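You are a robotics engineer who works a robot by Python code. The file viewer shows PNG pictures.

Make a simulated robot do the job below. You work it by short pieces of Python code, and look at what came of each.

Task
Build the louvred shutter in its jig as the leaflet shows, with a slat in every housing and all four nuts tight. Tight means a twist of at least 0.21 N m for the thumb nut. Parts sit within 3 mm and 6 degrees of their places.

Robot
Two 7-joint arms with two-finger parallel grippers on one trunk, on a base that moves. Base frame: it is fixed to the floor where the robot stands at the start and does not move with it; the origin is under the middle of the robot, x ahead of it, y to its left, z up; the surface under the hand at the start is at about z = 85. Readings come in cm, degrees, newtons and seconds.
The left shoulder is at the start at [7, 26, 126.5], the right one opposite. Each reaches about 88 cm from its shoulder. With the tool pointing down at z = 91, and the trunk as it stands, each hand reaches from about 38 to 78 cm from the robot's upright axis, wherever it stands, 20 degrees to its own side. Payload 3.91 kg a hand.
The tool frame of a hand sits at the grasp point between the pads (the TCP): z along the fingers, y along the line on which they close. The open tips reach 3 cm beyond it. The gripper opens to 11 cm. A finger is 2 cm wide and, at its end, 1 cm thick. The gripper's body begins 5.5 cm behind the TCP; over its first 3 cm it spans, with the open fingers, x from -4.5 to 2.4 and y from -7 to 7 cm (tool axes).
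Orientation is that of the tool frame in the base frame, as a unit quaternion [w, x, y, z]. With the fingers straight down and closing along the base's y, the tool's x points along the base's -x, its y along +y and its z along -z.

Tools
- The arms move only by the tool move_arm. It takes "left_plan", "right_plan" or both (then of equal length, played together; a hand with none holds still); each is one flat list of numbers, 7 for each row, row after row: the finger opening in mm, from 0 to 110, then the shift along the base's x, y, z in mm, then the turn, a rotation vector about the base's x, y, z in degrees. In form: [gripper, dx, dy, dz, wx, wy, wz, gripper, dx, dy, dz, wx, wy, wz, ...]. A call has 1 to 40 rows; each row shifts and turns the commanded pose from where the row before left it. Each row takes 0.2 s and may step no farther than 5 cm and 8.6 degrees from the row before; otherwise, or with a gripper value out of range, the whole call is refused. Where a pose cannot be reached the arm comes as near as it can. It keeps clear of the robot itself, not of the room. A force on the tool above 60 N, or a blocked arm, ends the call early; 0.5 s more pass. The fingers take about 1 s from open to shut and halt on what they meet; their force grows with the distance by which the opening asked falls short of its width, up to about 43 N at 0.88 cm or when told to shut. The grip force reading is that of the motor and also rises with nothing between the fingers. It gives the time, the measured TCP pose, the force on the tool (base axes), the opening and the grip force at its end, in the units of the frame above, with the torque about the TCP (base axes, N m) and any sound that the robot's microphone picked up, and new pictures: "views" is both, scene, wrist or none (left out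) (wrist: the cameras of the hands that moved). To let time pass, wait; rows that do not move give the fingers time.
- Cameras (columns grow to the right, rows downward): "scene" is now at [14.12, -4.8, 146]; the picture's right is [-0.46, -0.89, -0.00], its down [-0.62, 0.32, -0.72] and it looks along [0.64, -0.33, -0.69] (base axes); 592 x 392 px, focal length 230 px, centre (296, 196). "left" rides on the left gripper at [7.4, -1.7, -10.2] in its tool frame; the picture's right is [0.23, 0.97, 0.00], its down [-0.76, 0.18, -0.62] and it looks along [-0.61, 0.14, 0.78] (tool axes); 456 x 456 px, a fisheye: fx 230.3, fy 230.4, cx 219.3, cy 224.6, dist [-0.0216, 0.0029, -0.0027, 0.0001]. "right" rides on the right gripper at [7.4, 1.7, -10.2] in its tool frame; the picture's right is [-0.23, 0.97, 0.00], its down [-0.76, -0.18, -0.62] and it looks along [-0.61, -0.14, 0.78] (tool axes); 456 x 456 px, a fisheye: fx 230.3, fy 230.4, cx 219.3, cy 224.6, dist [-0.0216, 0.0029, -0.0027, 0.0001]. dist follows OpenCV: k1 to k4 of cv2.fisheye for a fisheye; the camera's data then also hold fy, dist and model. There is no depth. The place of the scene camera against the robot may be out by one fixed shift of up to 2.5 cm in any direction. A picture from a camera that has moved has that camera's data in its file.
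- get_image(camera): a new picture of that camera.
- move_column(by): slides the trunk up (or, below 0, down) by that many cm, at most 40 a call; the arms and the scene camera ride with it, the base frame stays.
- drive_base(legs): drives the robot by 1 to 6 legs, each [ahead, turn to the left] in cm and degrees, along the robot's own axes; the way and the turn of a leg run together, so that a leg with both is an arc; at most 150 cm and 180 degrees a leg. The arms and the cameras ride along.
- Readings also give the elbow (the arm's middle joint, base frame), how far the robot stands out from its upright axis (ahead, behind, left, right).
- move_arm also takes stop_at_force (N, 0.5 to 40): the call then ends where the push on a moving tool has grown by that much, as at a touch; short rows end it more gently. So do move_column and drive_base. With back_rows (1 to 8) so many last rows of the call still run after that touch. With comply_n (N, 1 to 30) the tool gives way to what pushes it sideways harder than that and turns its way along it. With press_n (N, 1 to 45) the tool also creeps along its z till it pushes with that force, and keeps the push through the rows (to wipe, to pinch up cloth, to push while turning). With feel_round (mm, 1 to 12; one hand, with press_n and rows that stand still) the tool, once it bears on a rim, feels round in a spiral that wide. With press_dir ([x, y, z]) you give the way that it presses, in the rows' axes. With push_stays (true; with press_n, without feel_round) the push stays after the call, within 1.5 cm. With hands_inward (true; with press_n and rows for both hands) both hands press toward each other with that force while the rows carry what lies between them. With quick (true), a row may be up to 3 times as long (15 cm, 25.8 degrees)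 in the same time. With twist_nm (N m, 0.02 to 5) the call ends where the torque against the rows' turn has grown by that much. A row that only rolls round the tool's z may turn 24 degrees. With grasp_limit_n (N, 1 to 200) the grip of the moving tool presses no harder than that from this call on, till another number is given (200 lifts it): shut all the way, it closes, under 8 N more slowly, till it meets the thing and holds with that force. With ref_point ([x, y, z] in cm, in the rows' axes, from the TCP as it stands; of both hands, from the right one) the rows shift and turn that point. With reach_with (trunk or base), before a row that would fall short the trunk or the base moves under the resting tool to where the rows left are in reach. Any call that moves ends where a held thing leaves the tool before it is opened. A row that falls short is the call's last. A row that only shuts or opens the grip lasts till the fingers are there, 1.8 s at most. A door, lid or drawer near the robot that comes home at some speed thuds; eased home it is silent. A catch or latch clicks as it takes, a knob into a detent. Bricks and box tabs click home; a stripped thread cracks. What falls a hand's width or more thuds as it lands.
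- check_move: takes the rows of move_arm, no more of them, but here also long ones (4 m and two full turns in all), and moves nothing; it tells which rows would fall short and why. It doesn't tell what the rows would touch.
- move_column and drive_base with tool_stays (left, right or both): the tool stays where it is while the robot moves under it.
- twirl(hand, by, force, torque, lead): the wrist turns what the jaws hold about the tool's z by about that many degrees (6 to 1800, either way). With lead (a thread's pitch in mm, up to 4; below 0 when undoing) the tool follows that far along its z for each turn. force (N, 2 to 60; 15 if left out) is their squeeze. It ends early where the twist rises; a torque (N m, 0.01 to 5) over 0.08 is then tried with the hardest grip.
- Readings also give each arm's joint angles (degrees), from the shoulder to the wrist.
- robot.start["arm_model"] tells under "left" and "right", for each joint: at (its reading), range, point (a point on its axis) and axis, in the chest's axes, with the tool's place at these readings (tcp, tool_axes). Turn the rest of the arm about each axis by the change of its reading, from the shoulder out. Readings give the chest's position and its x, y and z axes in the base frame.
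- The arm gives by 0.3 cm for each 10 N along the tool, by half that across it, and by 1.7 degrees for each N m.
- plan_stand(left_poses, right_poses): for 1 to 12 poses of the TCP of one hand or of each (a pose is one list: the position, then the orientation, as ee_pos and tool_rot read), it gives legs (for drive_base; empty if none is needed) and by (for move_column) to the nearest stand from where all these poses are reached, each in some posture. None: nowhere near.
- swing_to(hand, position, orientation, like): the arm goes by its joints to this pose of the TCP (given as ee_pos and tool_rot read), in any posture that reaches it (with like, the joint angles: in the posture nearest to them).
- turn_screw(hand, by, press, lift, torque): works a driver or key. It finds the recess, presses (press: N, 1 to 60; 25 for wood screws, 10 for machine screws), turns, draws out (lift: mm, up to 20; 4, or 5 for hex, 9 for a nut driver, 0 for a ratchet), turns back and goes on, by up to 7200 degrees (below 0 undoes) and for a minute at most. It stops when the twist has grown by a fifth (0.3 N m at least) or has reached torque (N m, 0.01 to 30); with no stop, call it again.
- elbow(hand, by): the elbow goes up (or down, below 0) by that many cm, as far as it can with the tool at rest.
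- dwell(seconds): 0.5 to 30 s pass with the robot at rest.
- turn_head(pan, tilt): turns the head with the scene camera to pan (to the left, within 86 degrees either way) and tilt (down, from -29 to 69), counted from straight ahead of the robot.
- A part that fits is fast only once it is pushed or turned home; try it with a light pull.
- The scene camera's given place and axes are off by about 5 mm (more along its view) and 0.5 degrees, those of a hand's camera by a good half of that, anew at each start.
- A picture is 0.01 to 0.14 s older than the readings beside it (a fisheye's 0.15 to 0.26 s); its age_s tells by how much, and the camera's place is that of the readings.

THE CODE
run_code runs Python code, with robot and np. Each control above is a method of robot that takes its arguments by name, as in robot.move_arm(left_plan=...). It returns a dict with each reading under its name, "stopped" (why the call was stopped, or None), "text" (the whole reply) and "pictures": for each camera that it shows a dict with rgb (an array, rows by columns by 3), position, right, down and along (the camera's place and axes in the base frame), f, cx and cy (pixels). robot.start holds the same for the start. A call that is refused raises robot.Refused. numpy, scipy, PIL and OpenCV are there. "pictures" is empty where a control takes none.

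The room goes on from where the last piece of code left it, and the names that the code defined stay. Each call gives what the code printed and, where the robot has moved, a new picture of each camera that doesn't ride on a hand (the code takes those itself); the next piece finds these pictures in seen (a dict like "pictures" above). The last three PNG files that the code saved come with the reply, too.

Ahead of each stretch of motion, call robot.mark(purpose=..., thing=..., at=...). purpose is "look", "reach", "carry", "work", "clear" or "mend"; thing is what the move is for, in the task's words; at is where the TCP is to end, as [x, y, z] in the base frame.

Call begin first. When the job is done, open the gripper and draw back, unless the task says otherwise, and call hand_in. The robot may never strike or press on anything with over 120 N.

Request:
begin()

```text
The code runs in /workdir/runs/start0.
clock: 0.0
left_ee_pos: [31.39, -2.37, 113.71]
left_tool_rot: [-0.001, -0.001, 1.0, 0.0]
left_contact_force: [0.1, 0.2, 0.1]
left_wrist_torque: [0.0, -0.03, -0.01]
left_gripper_width: 10.99
left_finger_force: 0.2
left_joint angles: [137.0, -6.3, -107.2, 124.0, -44.5, 26.6, -135.8]
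left_elbow: [33.01, 18.81, 152.78]
right_ee_pos: [40.07, -49.15, 115.89]
right_tool_rot: [0.0, 0.0, 1.0, 0.0]
right_contact_force: [0.8, 0.0, 0.1]
right_wrist_torque: [-0.01, 0.01, -0.01]
right_gripper_width: 11.02
right_finger_force: 0.1
right_joint angles: [-20.1, 123.9, 21.6, 115.3, -73.4, 27.4, 131.8]
right_elbow: [17.35, -57.14, 146.62]
trunk travel left (down, up): [-77.5, 16.5]
robot x, y, heading: [0.18, 0.06, 0.0]
stands out: [45.6, 28.4, 32.3, 65.2]
chest position: [0.04, -0.12, 126.58]
chest axes: [[1.0, 0.0, -0.0001], [0.0, 1.0, 0.0002], [0.0001, -0.0002, 1.0]]
head pan, tilt: [-27.6, 44.0]
at 0 s; pictures: scene
```

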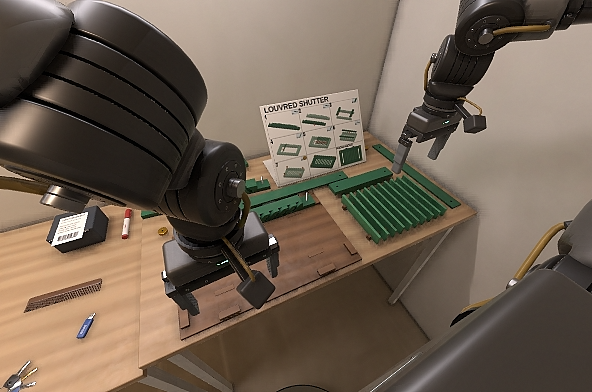

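```python
import os, json
from PIL import Image
print(robot.start.keys())
print(robot.start['arm_model'])
def save(p,name,scale=1):
    im=Image.fromarray(p['rgb'])
    if scale!=1: im=im.resize((int(im.width*scale),int(im.height*scale)),Image.LANCZOS)
    im.save(name)
P={}
for c in ['scene','left','right']:
    r=robot.get_image(camera=c)
    p=r['pictures'][c]; P[c]=p
    print(c,{k:v for k,v in p.items() if k!='rgb'})
    save(p,c+'0.png',2.5 if c=='scene' else 2)
print(r['text'])
```

```text
dict_keys(['stopped', 'text', 'clock', 'left_ee_pos', 'left_tool_rot', 'left_contact_force', 'left_wrist_torque', 'left_gripper_width', 'left_finger_force', 'left_joint angles', 'left_elbow', 'right_ee_pos', 'right_tool_rot', 'right_contact_force', 'right_wrist_torque', 'right_gripper_width', 'right_finger_force', 'right_joint angles', 'right_elbow', 'trunk travel left (down, up)', 'robot x, y, heading', 'stands out', 'chest position', 'chest axes', 'head pan, tilt', 'pictures', 'arm_model'])
{'left': {'at': [137.01, -6.35, -107.24, 123.98, -44.46, 26.56, -135.81], 'range': [[-66.0, 170.0], [-23.0, 147.0], [-147.0, 147.0], [2.0, 144.0], [-84.0, 84.0], [-115.0, 115.0], [-172.0, 172.0]], 'point': [[6.98, 18.81, 0.0], [6.98, 26.05, 0.0], [14.68, 24.79, 8.26], [33.07, 18.92, 26.65], [29.06, 0.16, 13.23], [31.55, -2.26, 6.3], [31.54, -2.26, 0.8]], 'axis': [[0.0, -1.0, 0.0002], [-0.7316, 0.0002, 0.6818], [-0.6776, 0.1104, -0.7271], [0.721, 0.2945, -0.6272], [-0.6428, 0.6221, -0.4469], [0.6958, 0.7183, -0.001], [0.0008, 0.0005, 1.0]], 'slides': [False, False, False, False, False, False, False], 'tcp': [31.53, -2.27, -12.7], 'tool_axes': [[-1.0, -0.0017, 0.0008], [-0.0017, 1.0, -0.0005], [-0.0008, -0.0005, -1.0]]}, 'right': {'at': [-20.12, 123.95, 21.6, 115.29, -73.36, 27.39, 131.84],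 'range': [[-66.0, 170.0], [-23.0, 147.0], [-147.0, 147.0], [2.0, 144.0], [-84.0, 84.0], [-115.0, 115.0], [-172.0, 172.0]], 'point': [[6.98, -18.75, 0.01], [6.98, -25.98, 0.01], [9.16, -35.4, 5.97], [17.28, -56.73, 19.76], [37.74, -46.25, 15.3], [40.12, -48.91, 8.41], [40.12, -48.9, 2.91]], 'axis': [[0.0, -1.0, 0.0002], [-0.939, 0.0001, 0.3439], [0.1921, -0.8294, 0.5246], [-0.0804, 0.5194, 0.8507], [0.5915, -0.6621, 0.4602], [0.7456, 0.6664, 0.0003], [0.0003, 0.0001, -1.0]], 'slides': [False, False, False, False, False, False, False], 'tcp': [40.12, -48.9, -10.59], 'tool_axes': [[-1.0, 0.0009, -0.0003], [0.0009, 1.0, 0.0001], [0.0003, 0.0001, -1.0]]}}
scene {'position': array([ 14.12,  -4.8 , 146.  ]), 'right': array([-4.640e-01, -8.858e-01, -2.000e-04]), 'down': array([-0.6154,  0.3225, -0.7193]), 'along': array([ 0.6372, -0.3337, -0.6947]), 'f': 230.2, 'cx': 296.0, 'cy': 196.0, 'age_s': 0.036}
left {'position': array([ 24.32,  -4.  , 123.99]), 'right': array([-2.288e-01,  9.735e-01,  3.000e-04]), 'down': array([0.7617, 0.1789, 0.6228]), 'along': array([ 0.6062,  0.1428, -0.7824]), 'f': 230.3, 'cx': 219.3, 'cy': 224.6, 'fy': 230.4, 'dist': array([-0.0216,  0.0029, -0.0027,  0.0001]), 'model': 'fisheye', 'age_s': 0.191}
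right {'position': array([ 32.88, -47.29, 126.08]), 'right': array([0.2288, 0.9735, 0.0019]), 'down': array([ 0.7612, -0.1802,  0.6229]), 'along': array([ 0.6067, -0.1411, -0.7823]), 'f': 230.3, 'cx': 219.3, 'cy': 224.6, 'fy': 230.4, 'dist': array([-0.0216,  0.0029, -0.0027,  0.0001]), 'model': 'fisheye', 'age_s': 0.191}
taken
at 0 s; pictures: scene0.png, left0.png, right0.png
```

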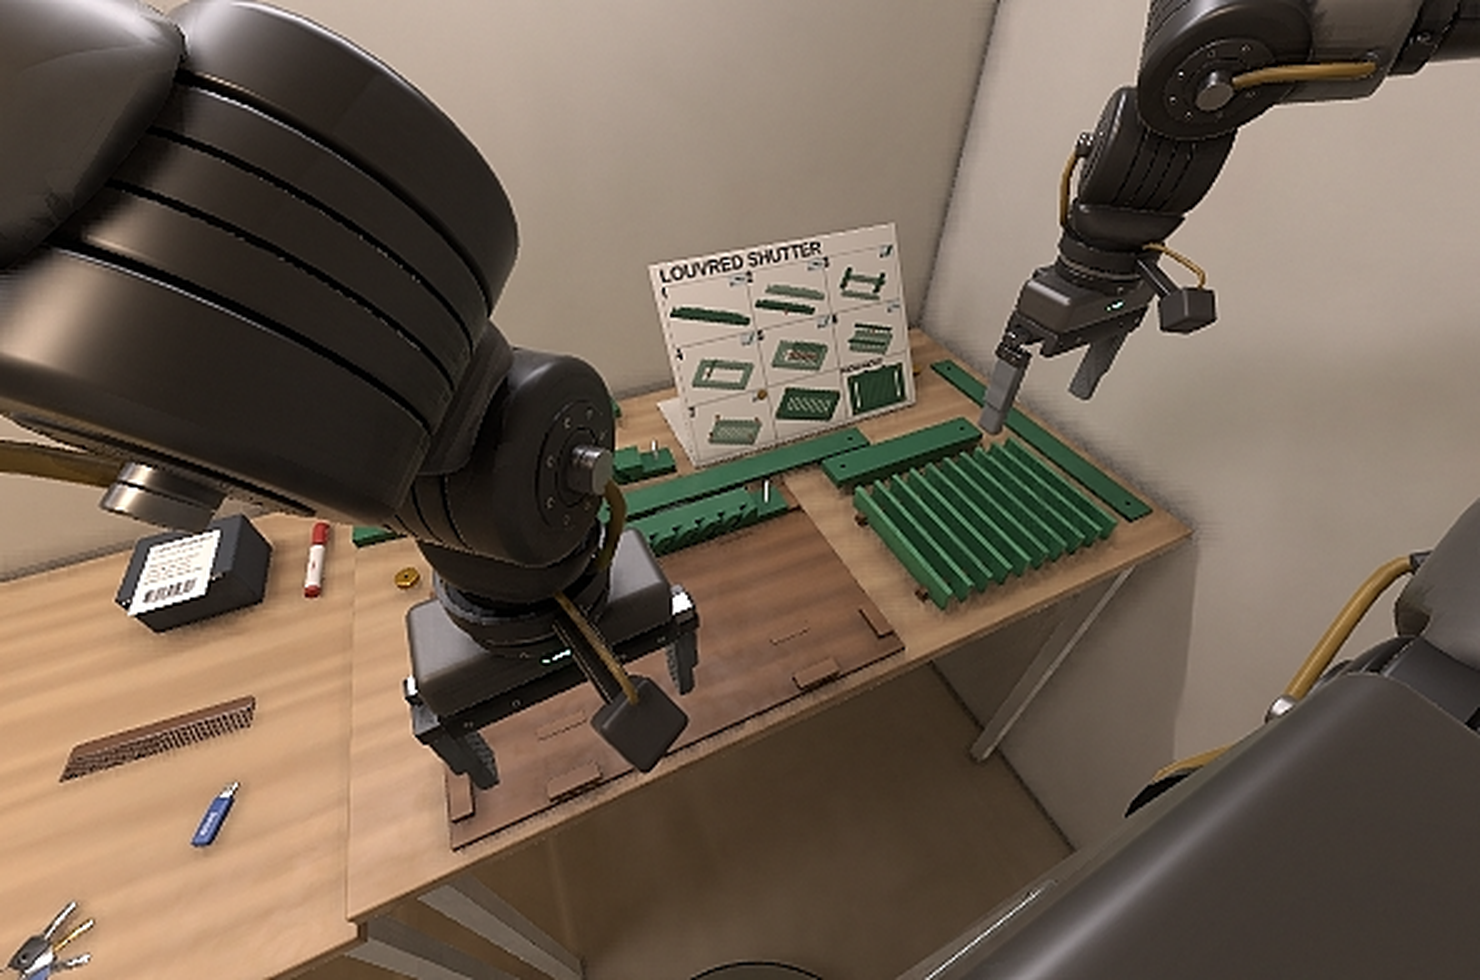

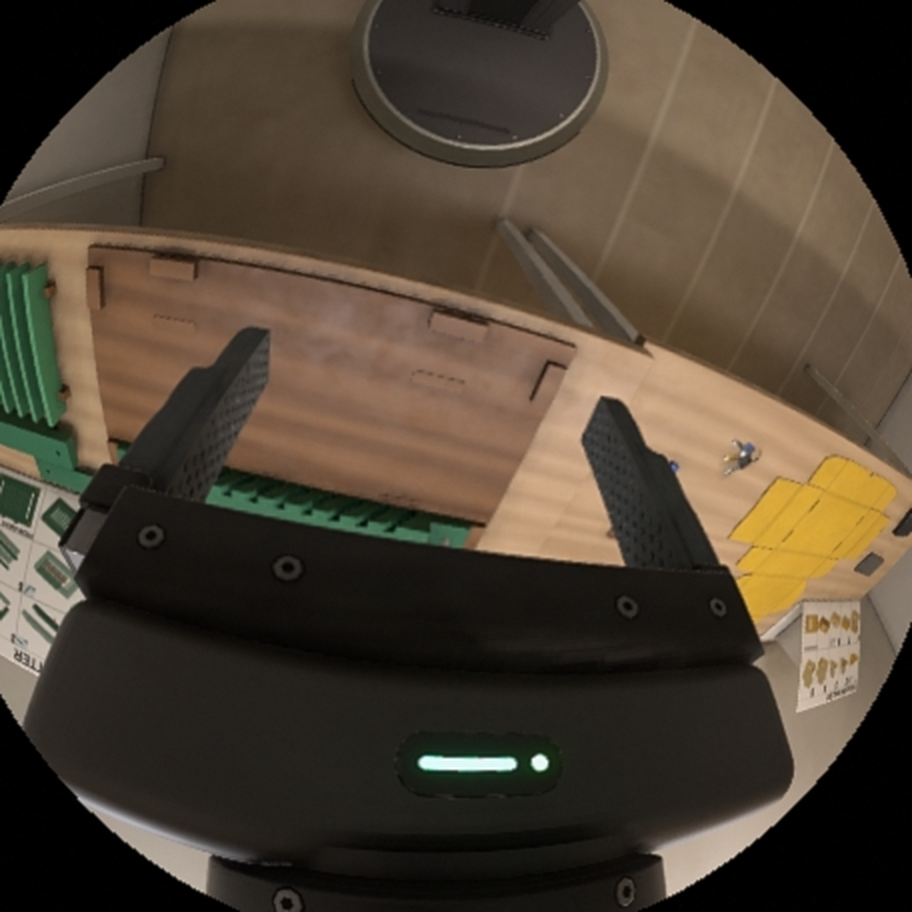

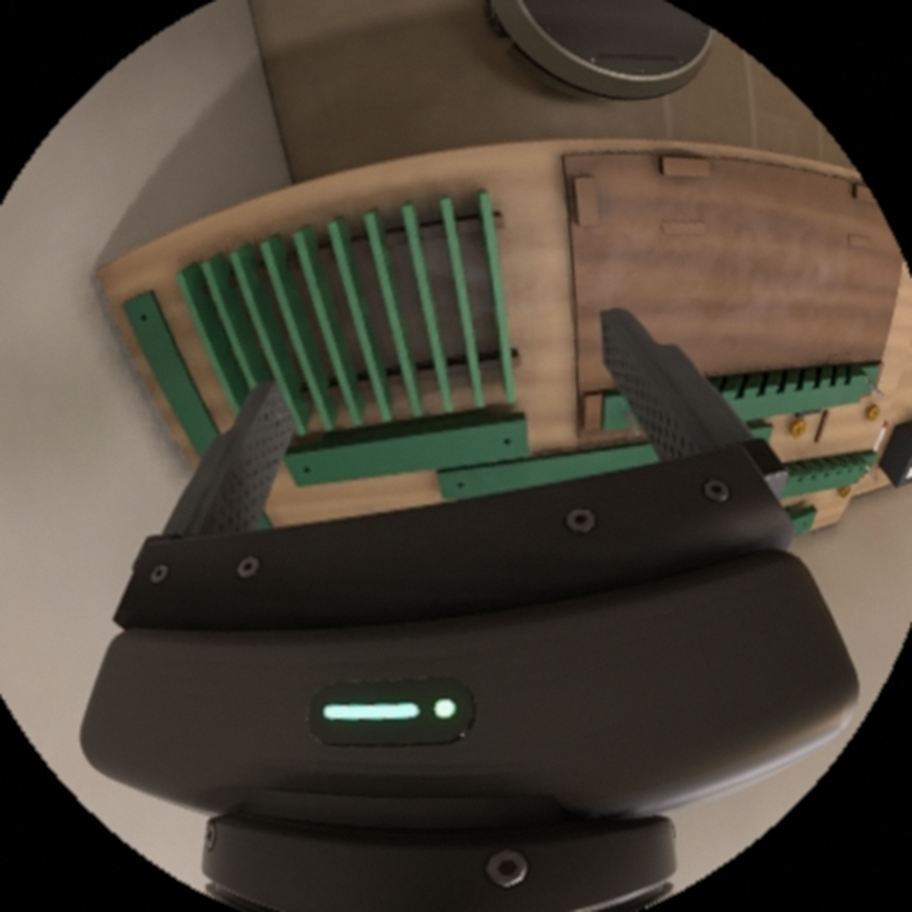

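```python
import cv2
def grab(c,n=4):
    ims=[]
    for i in range(n):
        p=robot.get_image(camera=c)['pictures'][c]; ims.append(p['rgb'].astype(float))
    p=dict(p); p['rgb']=np.clip(np.mean(ims,0),0,255).astype(np.uint8)
    return p
def crop(p,box,name,scale=6):
    im=Image.fromarray(p['rgb']).crop(box)
    im=im.resize((int(im.width*scale),int(im.height*scale)),Image.BICUBIC); im.save(name)
S0=grab('scene',6)
crop(S0,(250,80,380,195),'a.png',9)
crop(S0,(230,130,490,290),'b.png',5)
```

```text
at 0 s; pictures: a.png, b.png
```

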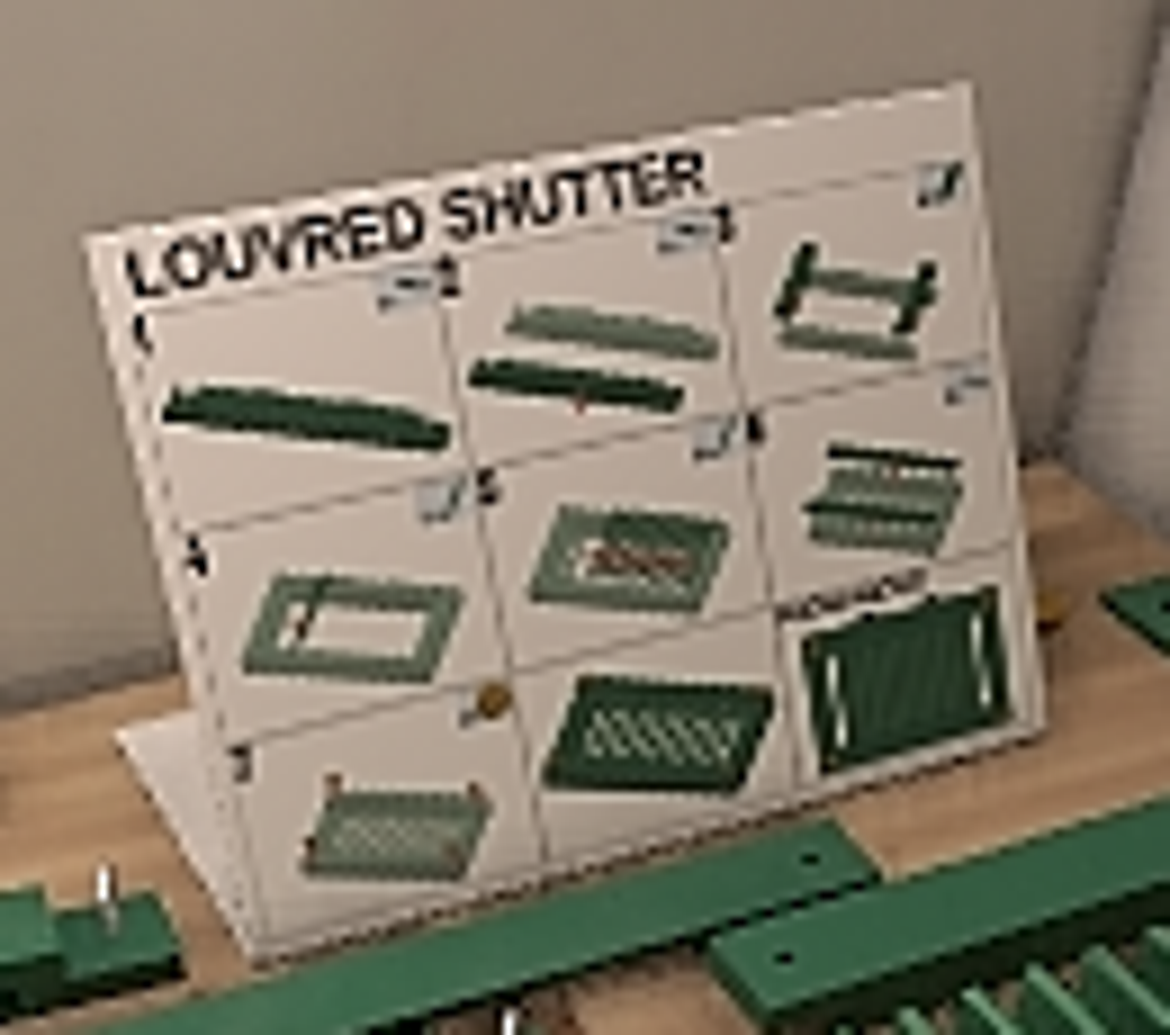

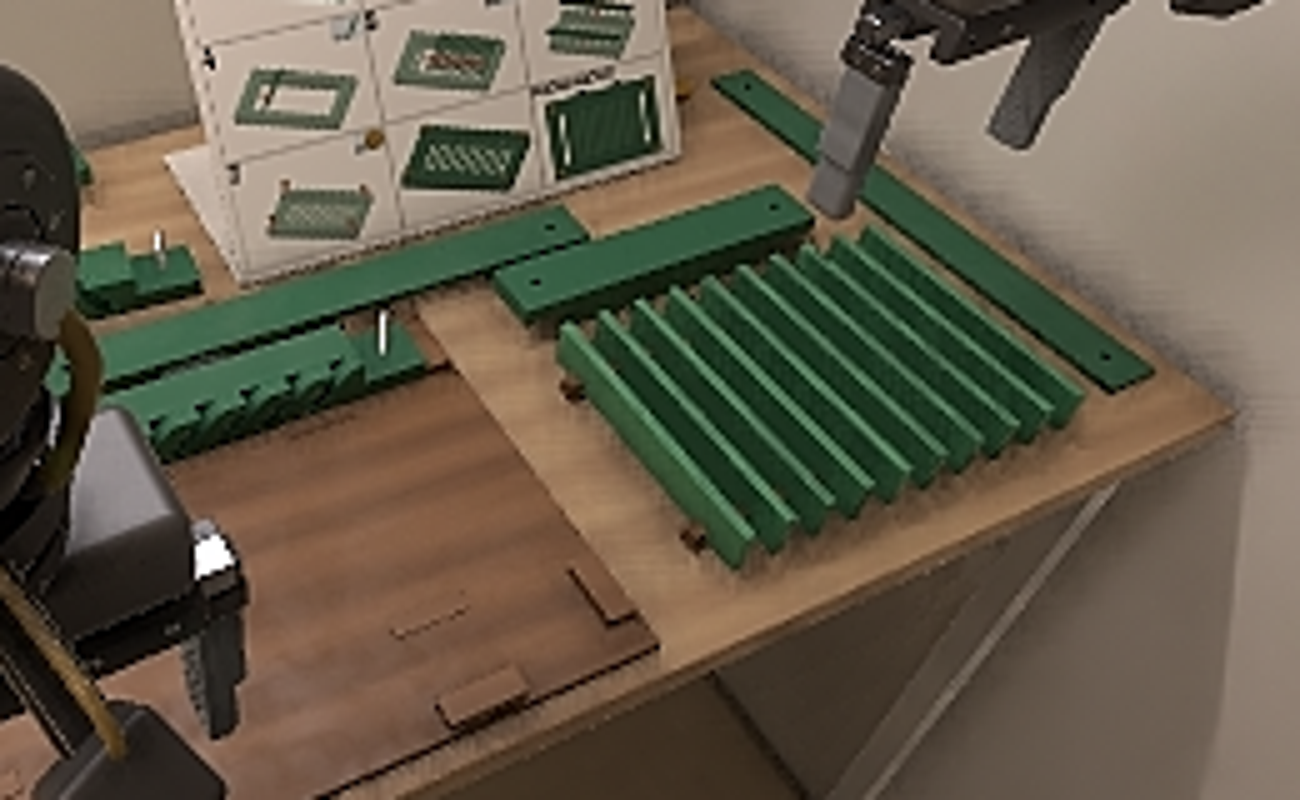

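```python
from scipy.spatial.transform import Rotation as Rot
from PIL import ImageDraw
def camR(p): return np.array([p['right'],p['down'],p['along']],float)
def proj(p,X):
    X=np.asarray(X,float); sh=X.shape[:-1]; X=X.reshape(-1,3)
    c=(X-p['position'])@camR(p).T
    if p.get('model')=='fisheye':
        r=np.hypot(c[:,0],c[:,1]); th=np.arctan2(r,c[:,2]); k=p['dist']
        td=th*(1+k[0]*th**2+k[1]*th**4+k[2]*th**6+k[3]*th**8)
        s=td/np.maximum(r,1e-9)
        uv=np.stack([p['f']*c[:,0]*s+p['cx'],p['fy']*c[:,1]*s+p['cy']],1)
        uv[th>1.5]=-1000
    else:
        uv=np.stack([p['f']*c[:,0]/c[:,2]+p['cx'],p['f']*c[:,1]/c[:,2]+p['cy']],1)
        uv[c[:,2]<=0]=-1000
    return uv.reshape(sh+(2,))
def ray(p,uv):
    u,v=uv
    if p.get('model')=='fisheye':
        x=(u-p['cx'])/p['f']; y=(v-p['cy'])/p['fy']; td=np.hypot(x,y); th=td; k=p['dist']
        for i in range(20): th=td/(1+k[0]*th**2+k[1]*th**4+k[2]*th**6+k[3]*th**8)
        d=np.array([np.sin(th)*x/max(td,1e-9),np.sin(th)*y/max(td,1e-9),np.cos(th)])
    else:
        d=np.array([(u-p['cx'])/p['f'],(v-p['cy'])/p['f'],1]); d/=np.linalg.norm(d)
    return camR(p).T@d
def onz(p,uv,z):
    d=ray(p,uv); return p['position']+d*(z-p['position'][2])/d[2]
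def tri(obs):
    A=np.zeros((3,3)); b=np.zeros(3)
    for p,uv in obs:
        d=ray(p,uv); M=np.eye(3)-np.outer(d,d); A+=M; b+=M@p['position']
    X=np.linalg.solve(A,b)
    return X,[np.round(proj(p,X)-np.array(uv),1) for p,uv in obs]
def ortho(p,z,xr,yr,ppc=12,name=None,grid=5,marks=None,gain=1.0):
    # top-down: picture right = -y, picture up = +x
    W=int((yr[1]-yr[0])*ppc); H=int((xr[1]-xr[0])*ppc)
    yy=yr[1]-(np.arange(W)+.5)/ppc; xx=xr[1]-(np.arange(H)+.5)/ppc
    Y,X=np.meshgrid(yy,xx)
    uv=proj(p,np.stack([X,Y,np.full_like(X,z)],-1)).astype(np.float32)
    im=cv2.remap(p['rgb'],uv[...,0]+p.get('off',0),uv[...,1]+p.get('off',0),cv2.INTER_CUBIC)
    if gain!=1: im=np.clip(im.astype(float)*gain,0,255).astype(np.uint8)
    if name:
        I=Image.fromarray(im); d=ImageDraw.Draw(I,'RGBA')
        if grid:
            for x in np.arange(np.ceil(xr[0]/grid)*grid,xr[1],grid):
                v=(xr[1]-x)*ppc; d.line([(0,v),(W,v)],fill=(255,255,255,50)); d.text((2,v-11),'%g'%x,fill=(255,255,0,255))
            for y in np.arange(np.ceil(yr[0]/grid)*grid,yr[1],grid):
                u=(yr[1]-y)*ppc; d.line([(u,0),(u,H)],fill=(255,255,255,50)); d.text((u+2,2),'%g'%y,fill=(255,255,0,255))
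        if marks:
            for m in marks:
                m=np.atleast_2d(m)
                pts=[((yr[1]-q[1])*ppc,(xr[1]-q[0])*ppc) for q in m]
                if len(pts)==1:
                    u,v=pts[0]; d.line([(u-5,v),(u+5,v)],fill=(255,0,0,255)); d.line([(u,v-5),(u,v+5)],fill=(255,0,0,255))
                else: d.line(pts,fill=(255,0,0,200))
        I.save(name)
    return im
L0=grab('left',6); R0=grab('right',6)
ortho(S0,86,(20,95),(-85,25),12,'a.png')
ortho(R0,86,(20,95),(-85,25),12,'b.png')
ortho(L0,86,(20,95),(-85,25),12,'c.png')
```

```text
at 0 s; pictures: a.png, b.png, c.png
```

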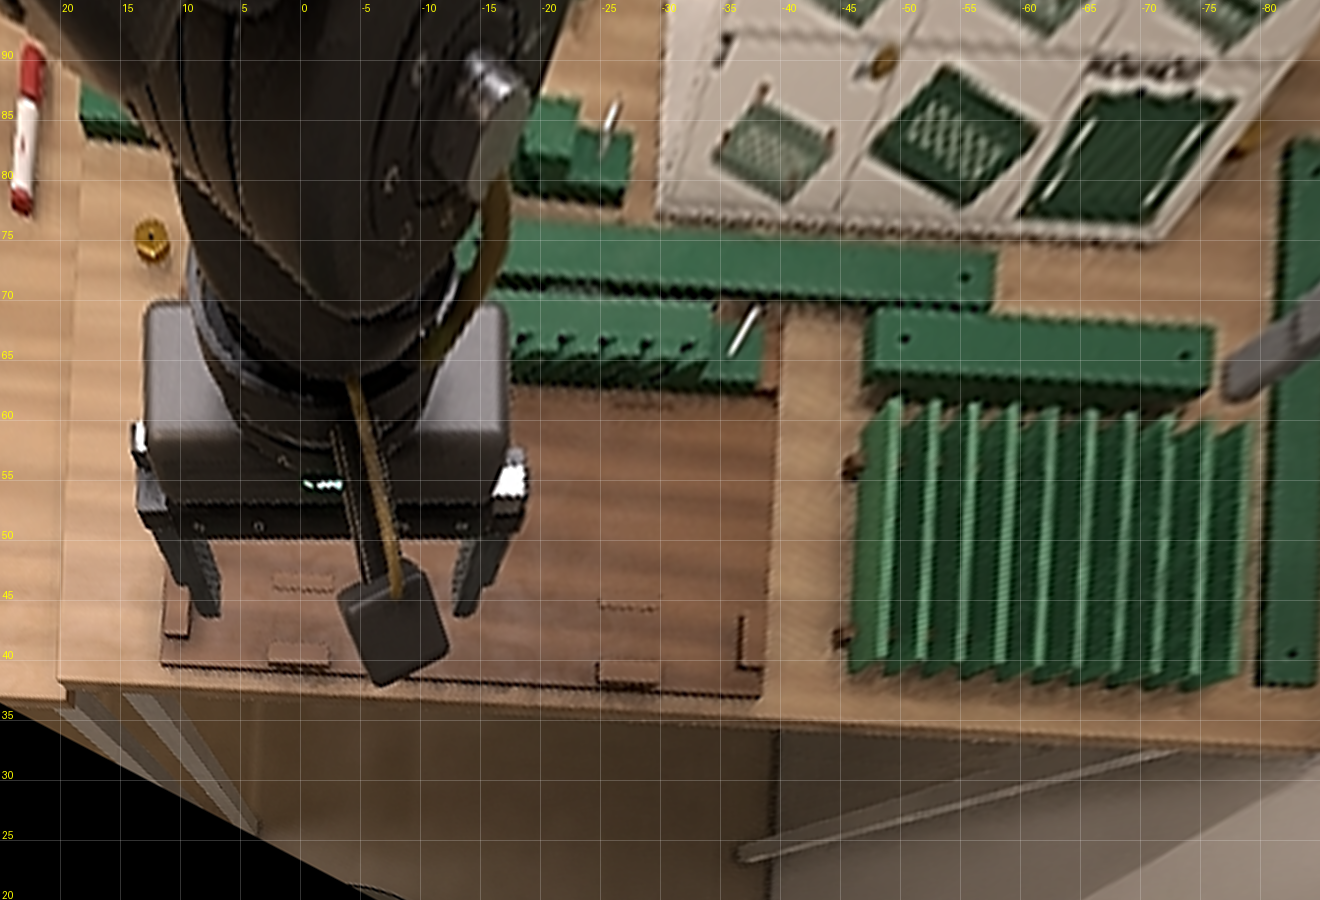

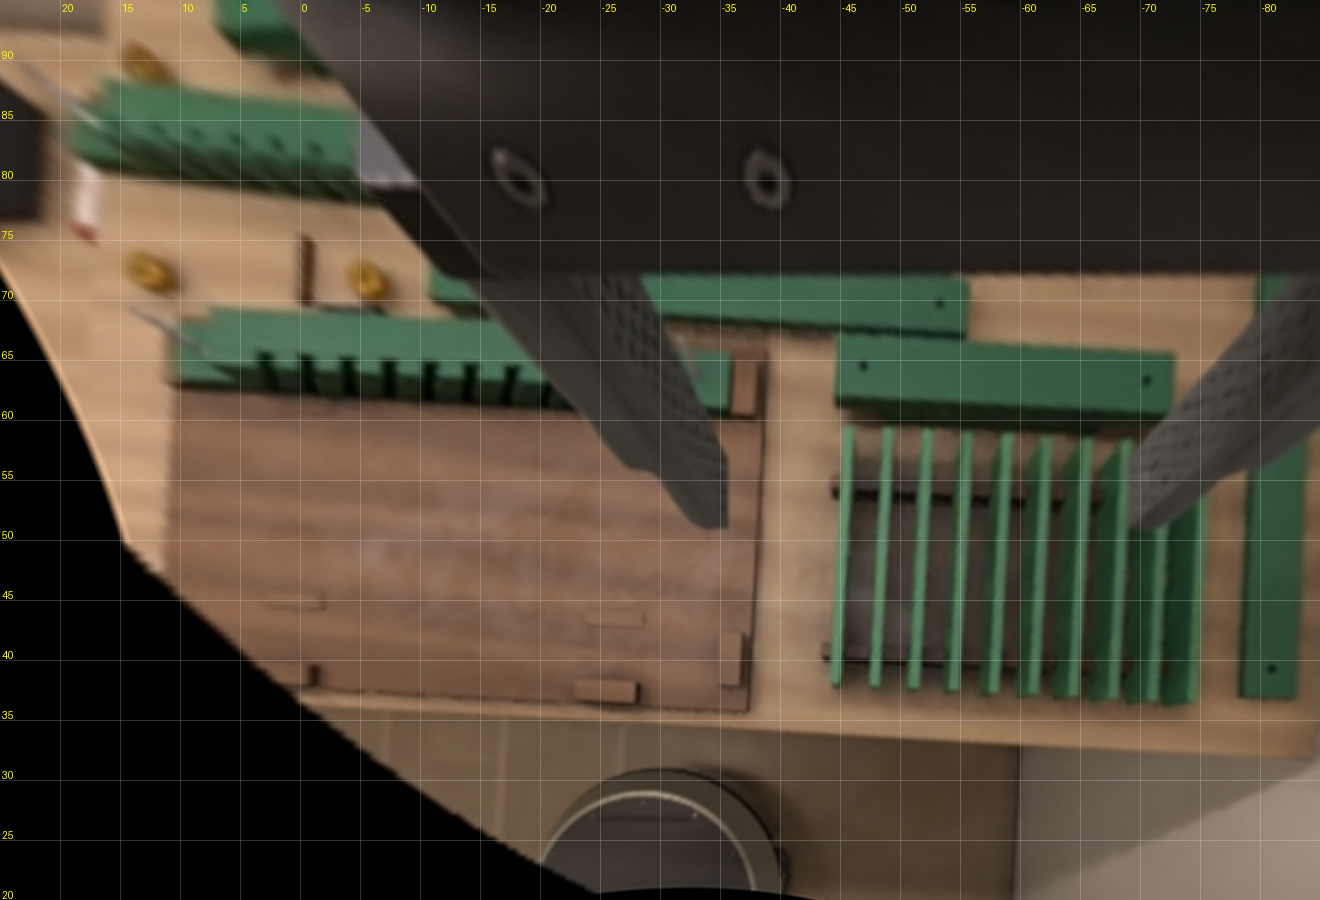

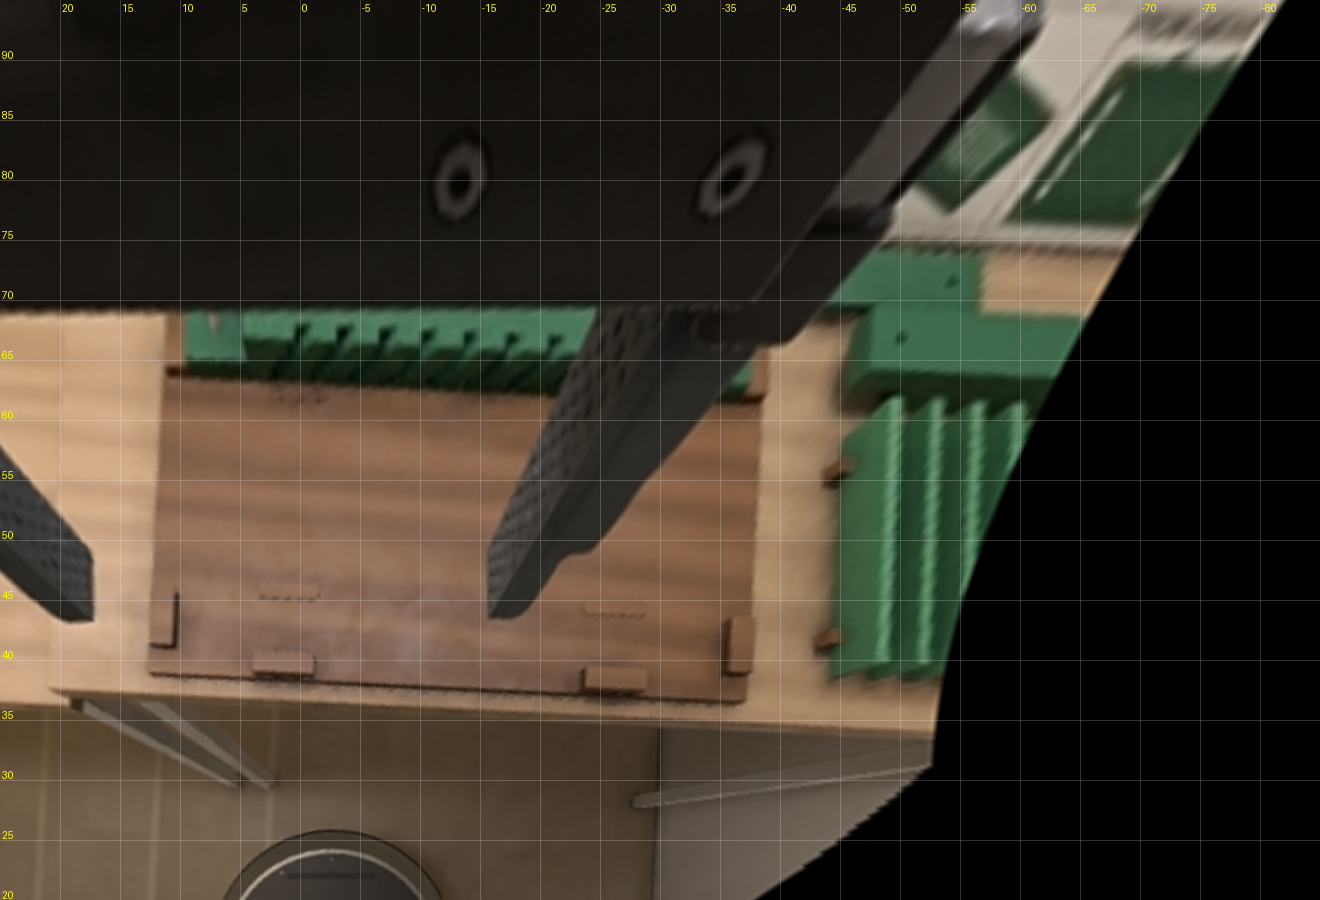

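```python
AM=robot.start['arm_model']
def fk(h,q,full=False):
    m=AM[h]; R=np.eye(3); t=np.zeros(3); pts=[]
    for i in range(7):
        a=np.array(m['axis'][i],float); a/=np.linalg.norm(a); p=np.array(m['point'][i],float)
        pts.append(R@p+t)
        Ri=Rot.from_rotvec(a*np.radians(q[i]-m['at'][i])).as_matrix()
        t=R@(p-Ri@p)+t; R=R@Ri
    T=np.array(m['tool_axes'],float).T
    P_=R@np.array(m['tcp'])+t; Rt=R@T
    return (P_,Rt,np.array(pts)) if full else (P_,Rt)
for h in ['left','right']:
    p_,R_,pts=fk(h,AM[h]['at'],True)
    print(h,np.round(np.linalg.norm(np.diff(np.vstack([pts,p_]),axis=0),axis=1),1), np.linalg.norm(pts[3]-pts[1]), np.linalg.norm(pts[5]-pts[3]))
    best=max((np.linalg.norm(fk(h,[*AM[h]['at'][:3],e,*AM[h]['at'][4:]],True)[2][5]-pts[1]),e) for e in range(2,144))
    print('max shoulder-wrist',best)
R_DOWN=np.diag([-1.,1,-1])
def Rz(a): return Rot.from_euler('z',a,degrees=True).as_matrix()
def Rx(a): return Rot.from_euler('x',a,degrees=True).as_matrix()
def Ry(a): return Rot.from_euler('y',a,degrees=True).as_matrix()
def down(yaw): return Rz(yaw)@R_DOWN
def q2R(q): return Rot.from_quat([q[1],q[2],q[3],q[0]]).as_matrix()
def R2q(R):
    x,y,z,w=Rot.from_matrix(R).as_quat(); return [float(w),float(x),float(y),float(z)]
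def pose(p,R): return [float(v) for v in p]+R2q(R)
for nm,l,r_ in [('stile L',[pose((80,-4.5,89),down(-93)),pose((41,-13,89),down(87))],None),
               ('stile L2',[pose((80,-4.5,89),down(87)),pose((41,-13,89),down(-93))],None),
               ('stile R',None,[pose((80,-4.5,89),down(87)),pose((41,-13,89),down(-93))]),
               ('rail2 L',[pose((88,-6,89),down(-93)),pose((54,7,89),down(-3))],None),
               ('nut R',None,[pose((81,-78,88),down(0))])]:
    kw={}
    if l: kw['left_poses']=l
    if r_: kw['right_poses']=r_
    try: print(nm,robot.plan_stand(**kw)['text'])
    except Exception as e: print(nm,e)
```

```text
left [ 7.2 11.4 26.7 23.4  7.8  5.5 13.5] 37.97035027491845 29.411312449464067
max shoulder-wrist (np.float64(67.0957706392753), 11)
right [ 7.2 11.4 26.7 23.4  7.8  5.5 13.5] 37.96992230700505 26.676590861652468
max shoulder-wrist (np.float64(64.02298537735595), 12)
stile L legs: [[0.0, -33.7], [27.04, 0.0], [0.0, 33.7]]
by: 0.0
stile L2 legs: [[0.0, -33.7], [27.04, 0.0], [0.0, 33.7]]
by: 0.0
stile R legs: [[7.5, 0.0], [0.0, 60.0]]
by: 10.0
rail2 L legs: [[0.0, -53.1], [37.5, 0.0], [0.0, 38.1]]
by: 0.0
nut R legs: [[0.0, -45.0], [42.43, 0.0], [0.0, 45.0]]
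by: 0.0
at 0 s; pictures: scene
```

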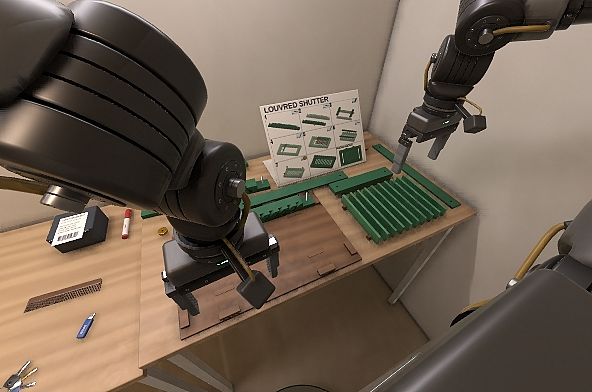

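```python
from scipy.optimize import least_squares
def ik(h,p,R,q0,base=(0,0,0),cz=126.58,w0=0.002,margin=3):
    Rb=Rz(base[2]); pc=Rb.T@(np.array(p,float)-np.array([base[0],base[1],cz])); Rc=Rb.T@R
    rg=np.array(AM[h]['range'],float); lo=rg[:,0]+margin; hi=rg[:,1]-margin
    q0=np.clip(np.array(q0,float),lo+.01,hi-.01)
    def f(q):
        a,b=fk(h,q)
        return np.r_[a-pc, 20*Rot.from_matrix(b@Rc.T).as_rotvec(), w0*(q-q0)]
    s=least_squares(f,q0,bounds=(lo,hi),max_nfev=60)
    e=f(s.x); pts=fk(h,s.x,True)[2]
    return s.x,np.linalg.norm(e[:6]),Rb@pts[3]+np.array([base[0],base[1],cz])
qL=AM['left']['at']; qR=AM['right']['at']
import time
t=time.time()
for base in [(15,-15,0),(18,-20,0)]:
  for cz in [126.58,118]:
    print('base',base,cz)
    for h,q0,nm,p,yaw in [('left',qL,'stile2',(80,-4.5,89),87),('left',qL,'stile2',(80,-4.5,89),-93),('left',qL,'stileplace',(41,-13,89),87),('left',qL,'stileplace',(41,-13,89),267),('left',qL,'rail2',(88,-6,89),87),('left',qL,'nut',(88,13,88),0),
                          ('right',qR,'strip2',(59,-81,88),0),('right',qR,'nut',(81,-78,88),0),('right',qR,'slat',(48,-45,91),0),('right',qR,'slat',(48,-73,91),0)]:
        q,e,el=ik(h,p,down(yaw),q0,base,cz)
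        print('  ',h,nm,yaw,np.round(q),round(e,2),np.round(el))
print(time.time()-t)
```

```text
base (15, -15, 0) 126.58
   left stile2 87 [  93.   -5. -140.   50.  -49.   31. -117.] 0.0 [ 60.   6. 126.]
   left stile2 -93 [  99.  -17. -144.  122.  -81.  -53. -169.] 27.61 [ 58.  -2. 130.]
   left stileplace 87 [ 100.  -20. -129.  129.  -49.  -17.  -44.] 0.0 [ 56.  -4. 131.]
   left stileplace 267 [  86.  -20. -123.  141.  -81.  -37. -169.] 12.13 [ 56.  -4. 122.]
   left rail2 87 [  84.  -13. -144.   20.  -50.   42. -128.] 3.24 [ 58.   1. 120.]
   left nut 0 [  98.   11. -144.   69.  -38.    9. -169.] 14.91 [ 59.  16. 129.]
   right strip2 0 [-63. 125.  -3.  81. -19.  22. 120.] 1.59 [ 43. -72. 134.]
   right nut 0 [-63. 140.  -2.  75. -10.  21. 136.] 12.56 [ 49. -65. 137.]
   right slat 0 [-63. 144.  18. 139. -29. -18. 166.] 2.7 [ 51. -62. 138.]
   right slat 0 [-39. 101.   7. 109. -57.  -2. 113.] 0.0 [ 29. -78. 131.]
base (15, -15, 0) 118
   left stile2 87 [ 103.   -3. -137.   58.  -53.   34. -116.] 0.0 [ 59.   7. 124.]
   left stile2 -93 [ 108.  -19. -144.  130.  -81.  -53. -169.] 26.65 [ 56.  -3. 127.]
   left stileplace 87 [ 119.  -19. -122.  136.  -42.   -7.  -39.] 0.0 [ 53.  -4. 133.]
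   left stileplace 267 [  98.  -20. -103.  141.  -81.  -10. -169.] 12.23 [ 56.  -5. 122.]
   left rail2 87 [  93.  -13. -144.   24.  -56.   47. -129.] 2.48 [ 59.   1. 117.]
   left nut 0 [ 108.   12. -144.   76.  -40.   13. -169.] 14.36 [ 58.  17. 127.]
   right strip2 0 [-53. 119.  12.  79. -48.  24. 106.] 0.0 [ 39. -74. 127.]
   right nut 0 [-63. 144.  -3.  66. -11.  34. 138.] 7.66 [ 51. -63. 129.]
   right slat 0 [-51. 144.  21. 141. -36.  -5. 169.] 2.3 [ 48. -62. 135.]
   right slat 0 [-11. 106.  -9. 114. -65.   6. 115.] 0.0 [ 27. -78. 127.]
base (18, -20, 0) 126.58
   left stile2 87 [  95.    6. -134.   67.  -50.   21. -116.] 0.0 [ 63.   8. 128.]
   left stile2 -93 [ 100.  -14. -144.  128.  -81.  -51. -169.] 26.23 [ 61.  -5. 131.]
   left stileplace 87 [  99.  -20. -133.  139.  -49.  -26.  -38.] 0.0 [ 60.  -9. 130.]
   left stileplace 267 [  82.  -20. -128.  141.  -81.  -36. -169.] 11.29 [ 59.  -9. 120.]
   left rail2 87 [  84.  -10. -144.   22.  -55.   44. -133.] 0.74 [ 62.  -2. 120.]
   left nut 0 [ 100.   15. -144.   77.  -43.    2. -169.] 15.39 [ 62.  14. 130.]
   right strip2 0 [-63. 119.  11.  90. -35.  13. 116.] 0.0 [ 43. -79. 132.]
   right nut 0 [-63. 143.  -1.  80. -10.  20. 139.] 9.88 [ 53. -69. 137.]
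   right slat 0 [-63. 144.  21. 141. -28. -15. 168.] 5.73 [ 54. -67. 138.]
   right slat 0 [-35.  97.   6. 121. -62.  -9. 121.] 0.0 [ 30. -83. 129.]
base (18, -20, 0) 118
   left stile2 87 [ 105.    7. -133.   74.  -54.   25. -114.] 0.0 [ 62.   9. 126.]
   left stile2 -93 [ 110.  -16. -144.  136.  -81.  -51. -169.] 25.15 [ 60.  -6. 128.]
   left stileplace 87 [ 120.  -20. -128.  141.  -35.   -8.  -39.] 2.18 [ 56.  -9. 134.]
   left stileplace 267 [  95.  -20. -105.  141.  -81.   -4. -169.] 12.65 [ 59. -10. 120.]
   left rail2 87 [  94.   -9. -144.   28.  -61.   49. -135.] 0.09 [ 62.  -2. 118.]
   left nut 0 [ 110.   17. -144.   84.  -45.    6. -169.] 14.93 [ 60.  15. 128.]
   right strip2 0 [-46. 114.  13.  95. -54.  14. 112.] 0.0 [ 39. -80. 127.]
   right nut 0 [-63. 144.   2.  70. -17.  34. 136.] 4.72 [ 54. -68. 129.]
   right slat 0 [-56. 144.  28. 141. -35.  -2. 169.] 5.61 [ 53. -67. 133.]
   right slat 0 [ -7. 108. -14. 127. -63.   2. 126.] 0.0 [ 29. -82. 128.]
3.6053404808044434
at 0 s; pictures: none, as the robot has not moved
```

```python
ST={'r':robot.start}
def upd(r):
    ST['r']=r; return r
def cur(h):
    r=ST['r']; return np.array(r[h+'_ee_pos'],float), q2R(r[h+'_tool_rot'])
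GR={'left':110,'right':110}
def plan(h,wps,step=3.5,rstep=7.0,start=None,blend=True,g0=None,nmin=1,n=None):
    """wps: list of (p,R,grip or None). Smooth rows through the way points."""
    p0,R0_=start if start is not None else cur(h)
    g=GR[h] if g0 is None else g0
    K=[(np.array(p0,float),R0_,g)]
    for w in wps:
        p=np.array(w[0],float) if w[0] is not None else K[-1][0]
        R=w[1] if len(w)>1 and w[1] is not None else K[-1][1]
        gg=w[2] if len(w)>2 and w[2] is not None else K[-1][2]
        K.append((p,R,gg))
    L=[0]
    for a,b in zip(K[:-1],K[1:]):
        L.append(L[-1]+max(np.linalg.norm(b[0]-a[0])/step,np.degrees(Rot.from_matrix(b[1]@a[1].T).magnitude())/rstep,1e-3))
    T=L[-1]
    def at(s):
        s=min(max(s,0),T); i=min(np.searchsorted(L,s,side='right')-1,len(K)-2); u=(s-L[i])/(L[i+1]-L[i]); a,b=K[i],K[i+1]
        return a[0]+(b[0]-a[0])*u, Rot.from_rotvec(Rot.from_matrix(b[1]@a[1].T).as_rotvec()*u).as_matrix()@a[1], a[2]+(b[2]-a[2])*u
    N=n or max(nmin,int(np.ceil(T+(1.0 if T>2 else 0))))
    w=np.ones(N)
    if N>=4: w[0]=w[-1]=0.5
    ss=np.cumsum(w)/w.sum()*T
    rows=[]; pp,RR=K[0][0],K[0][1]
    for k,s in enumerate(ss):
        p,R,gg=at(s)
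        if blend and k<N-1:
            d=min(0.7,s,T-s); p=(at(s-d)[0]+2*p+at(s+d)[0])/4
        rows.append([float(gg),*((p-pp)*10),*np.degrees(Rot.from_matrix(R@RR.T).as_rotvec())]); pp,RR=p,R
    return np.array(rows)
def flat(rows): return [round(float(v),3) for v in np.asarray(rows).ravel()]
def brief(r,hs=('left','right')):
    if r['stopped']: print('STOPPED:',r['stopped'])
    for h in hs:
        R=q2R(r[h+'_tool_rot'])
        print(h,'p',r[h+'_ee_pos'],'x',np.round(R[:,0],3),'z',np.round(R[:,2],3),'F',r[h+'_contact_force'],'T',r[h+'_wrist_torque'],'w',r[h+'_gripper_width'],'gf',r[h+'_finger_force'],'q',r[h+'_joint angles'],'el',r[h+'_elbow'])
    known=('left_','right_','trunk travel','robot x','stands out','chest ','head pan','clock')
    extra=[l for l in r['text'].split('\n') if not l.startswith(known)]
    print('t',r['clock'],extra)
def run(h,rows,quiet=False,**kw):
    rows=np.asarray(rows)
    for i in range(0,len(rows),40):
        r=upd(robot.move_arm(**{h+'_plan':flat(rows[i:i+40])},**kw))
        if r['stopped']: break
    GR[h]=float(rows[-1][0])
    if not quiet: brief(r,(h,))
    return r
def chk(h,rows):
    r=robot.check_move(**{h+'_plan':flat(rows)}); print('check:',r['text']); return r
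rows=plan('left',[((50,20,113),down(87),70)])
print(len(rows)); chk('left',rows)
```

```text
14
check: every row is in reach
at 0 s; pictures: scene
```

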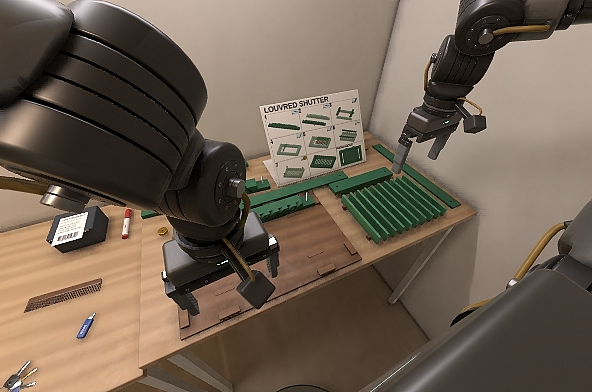

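```python
rows=plan('left',[((52,18,114),down(87),90)])
robot.mark(purpose='reach',thing='second stile',at=[52,18,114])
r=run('left',rows)
S1=grab('scene',4); L1=grab('left',4)
crop(S1,(120,90,490,350),'a.png',4)
save(L1,'b.png',2)
ortho(S1,86,(30,105),(-50,30),14,'c.png')
```

```text
left p [52.19, 18.29, 114.05] x [-0.052 -0.999 -0.006] z [ 0.003  0.006 -1.   ] F [0.2, -0.7, 0.9] T [0.0, 0.02, 0.01] w 9.01 gf 0.1 q [129.8, 18.6, -128.0, 103.8, -58.7, 30.7, -101.9] el [36.25, 36.09, 148.34]
t 3.8 ["left joints allow a turn about the tool's z of: [70.0, -280.0]"]
at 4 s; pictures: scene, a.png, b.png, c.png
```

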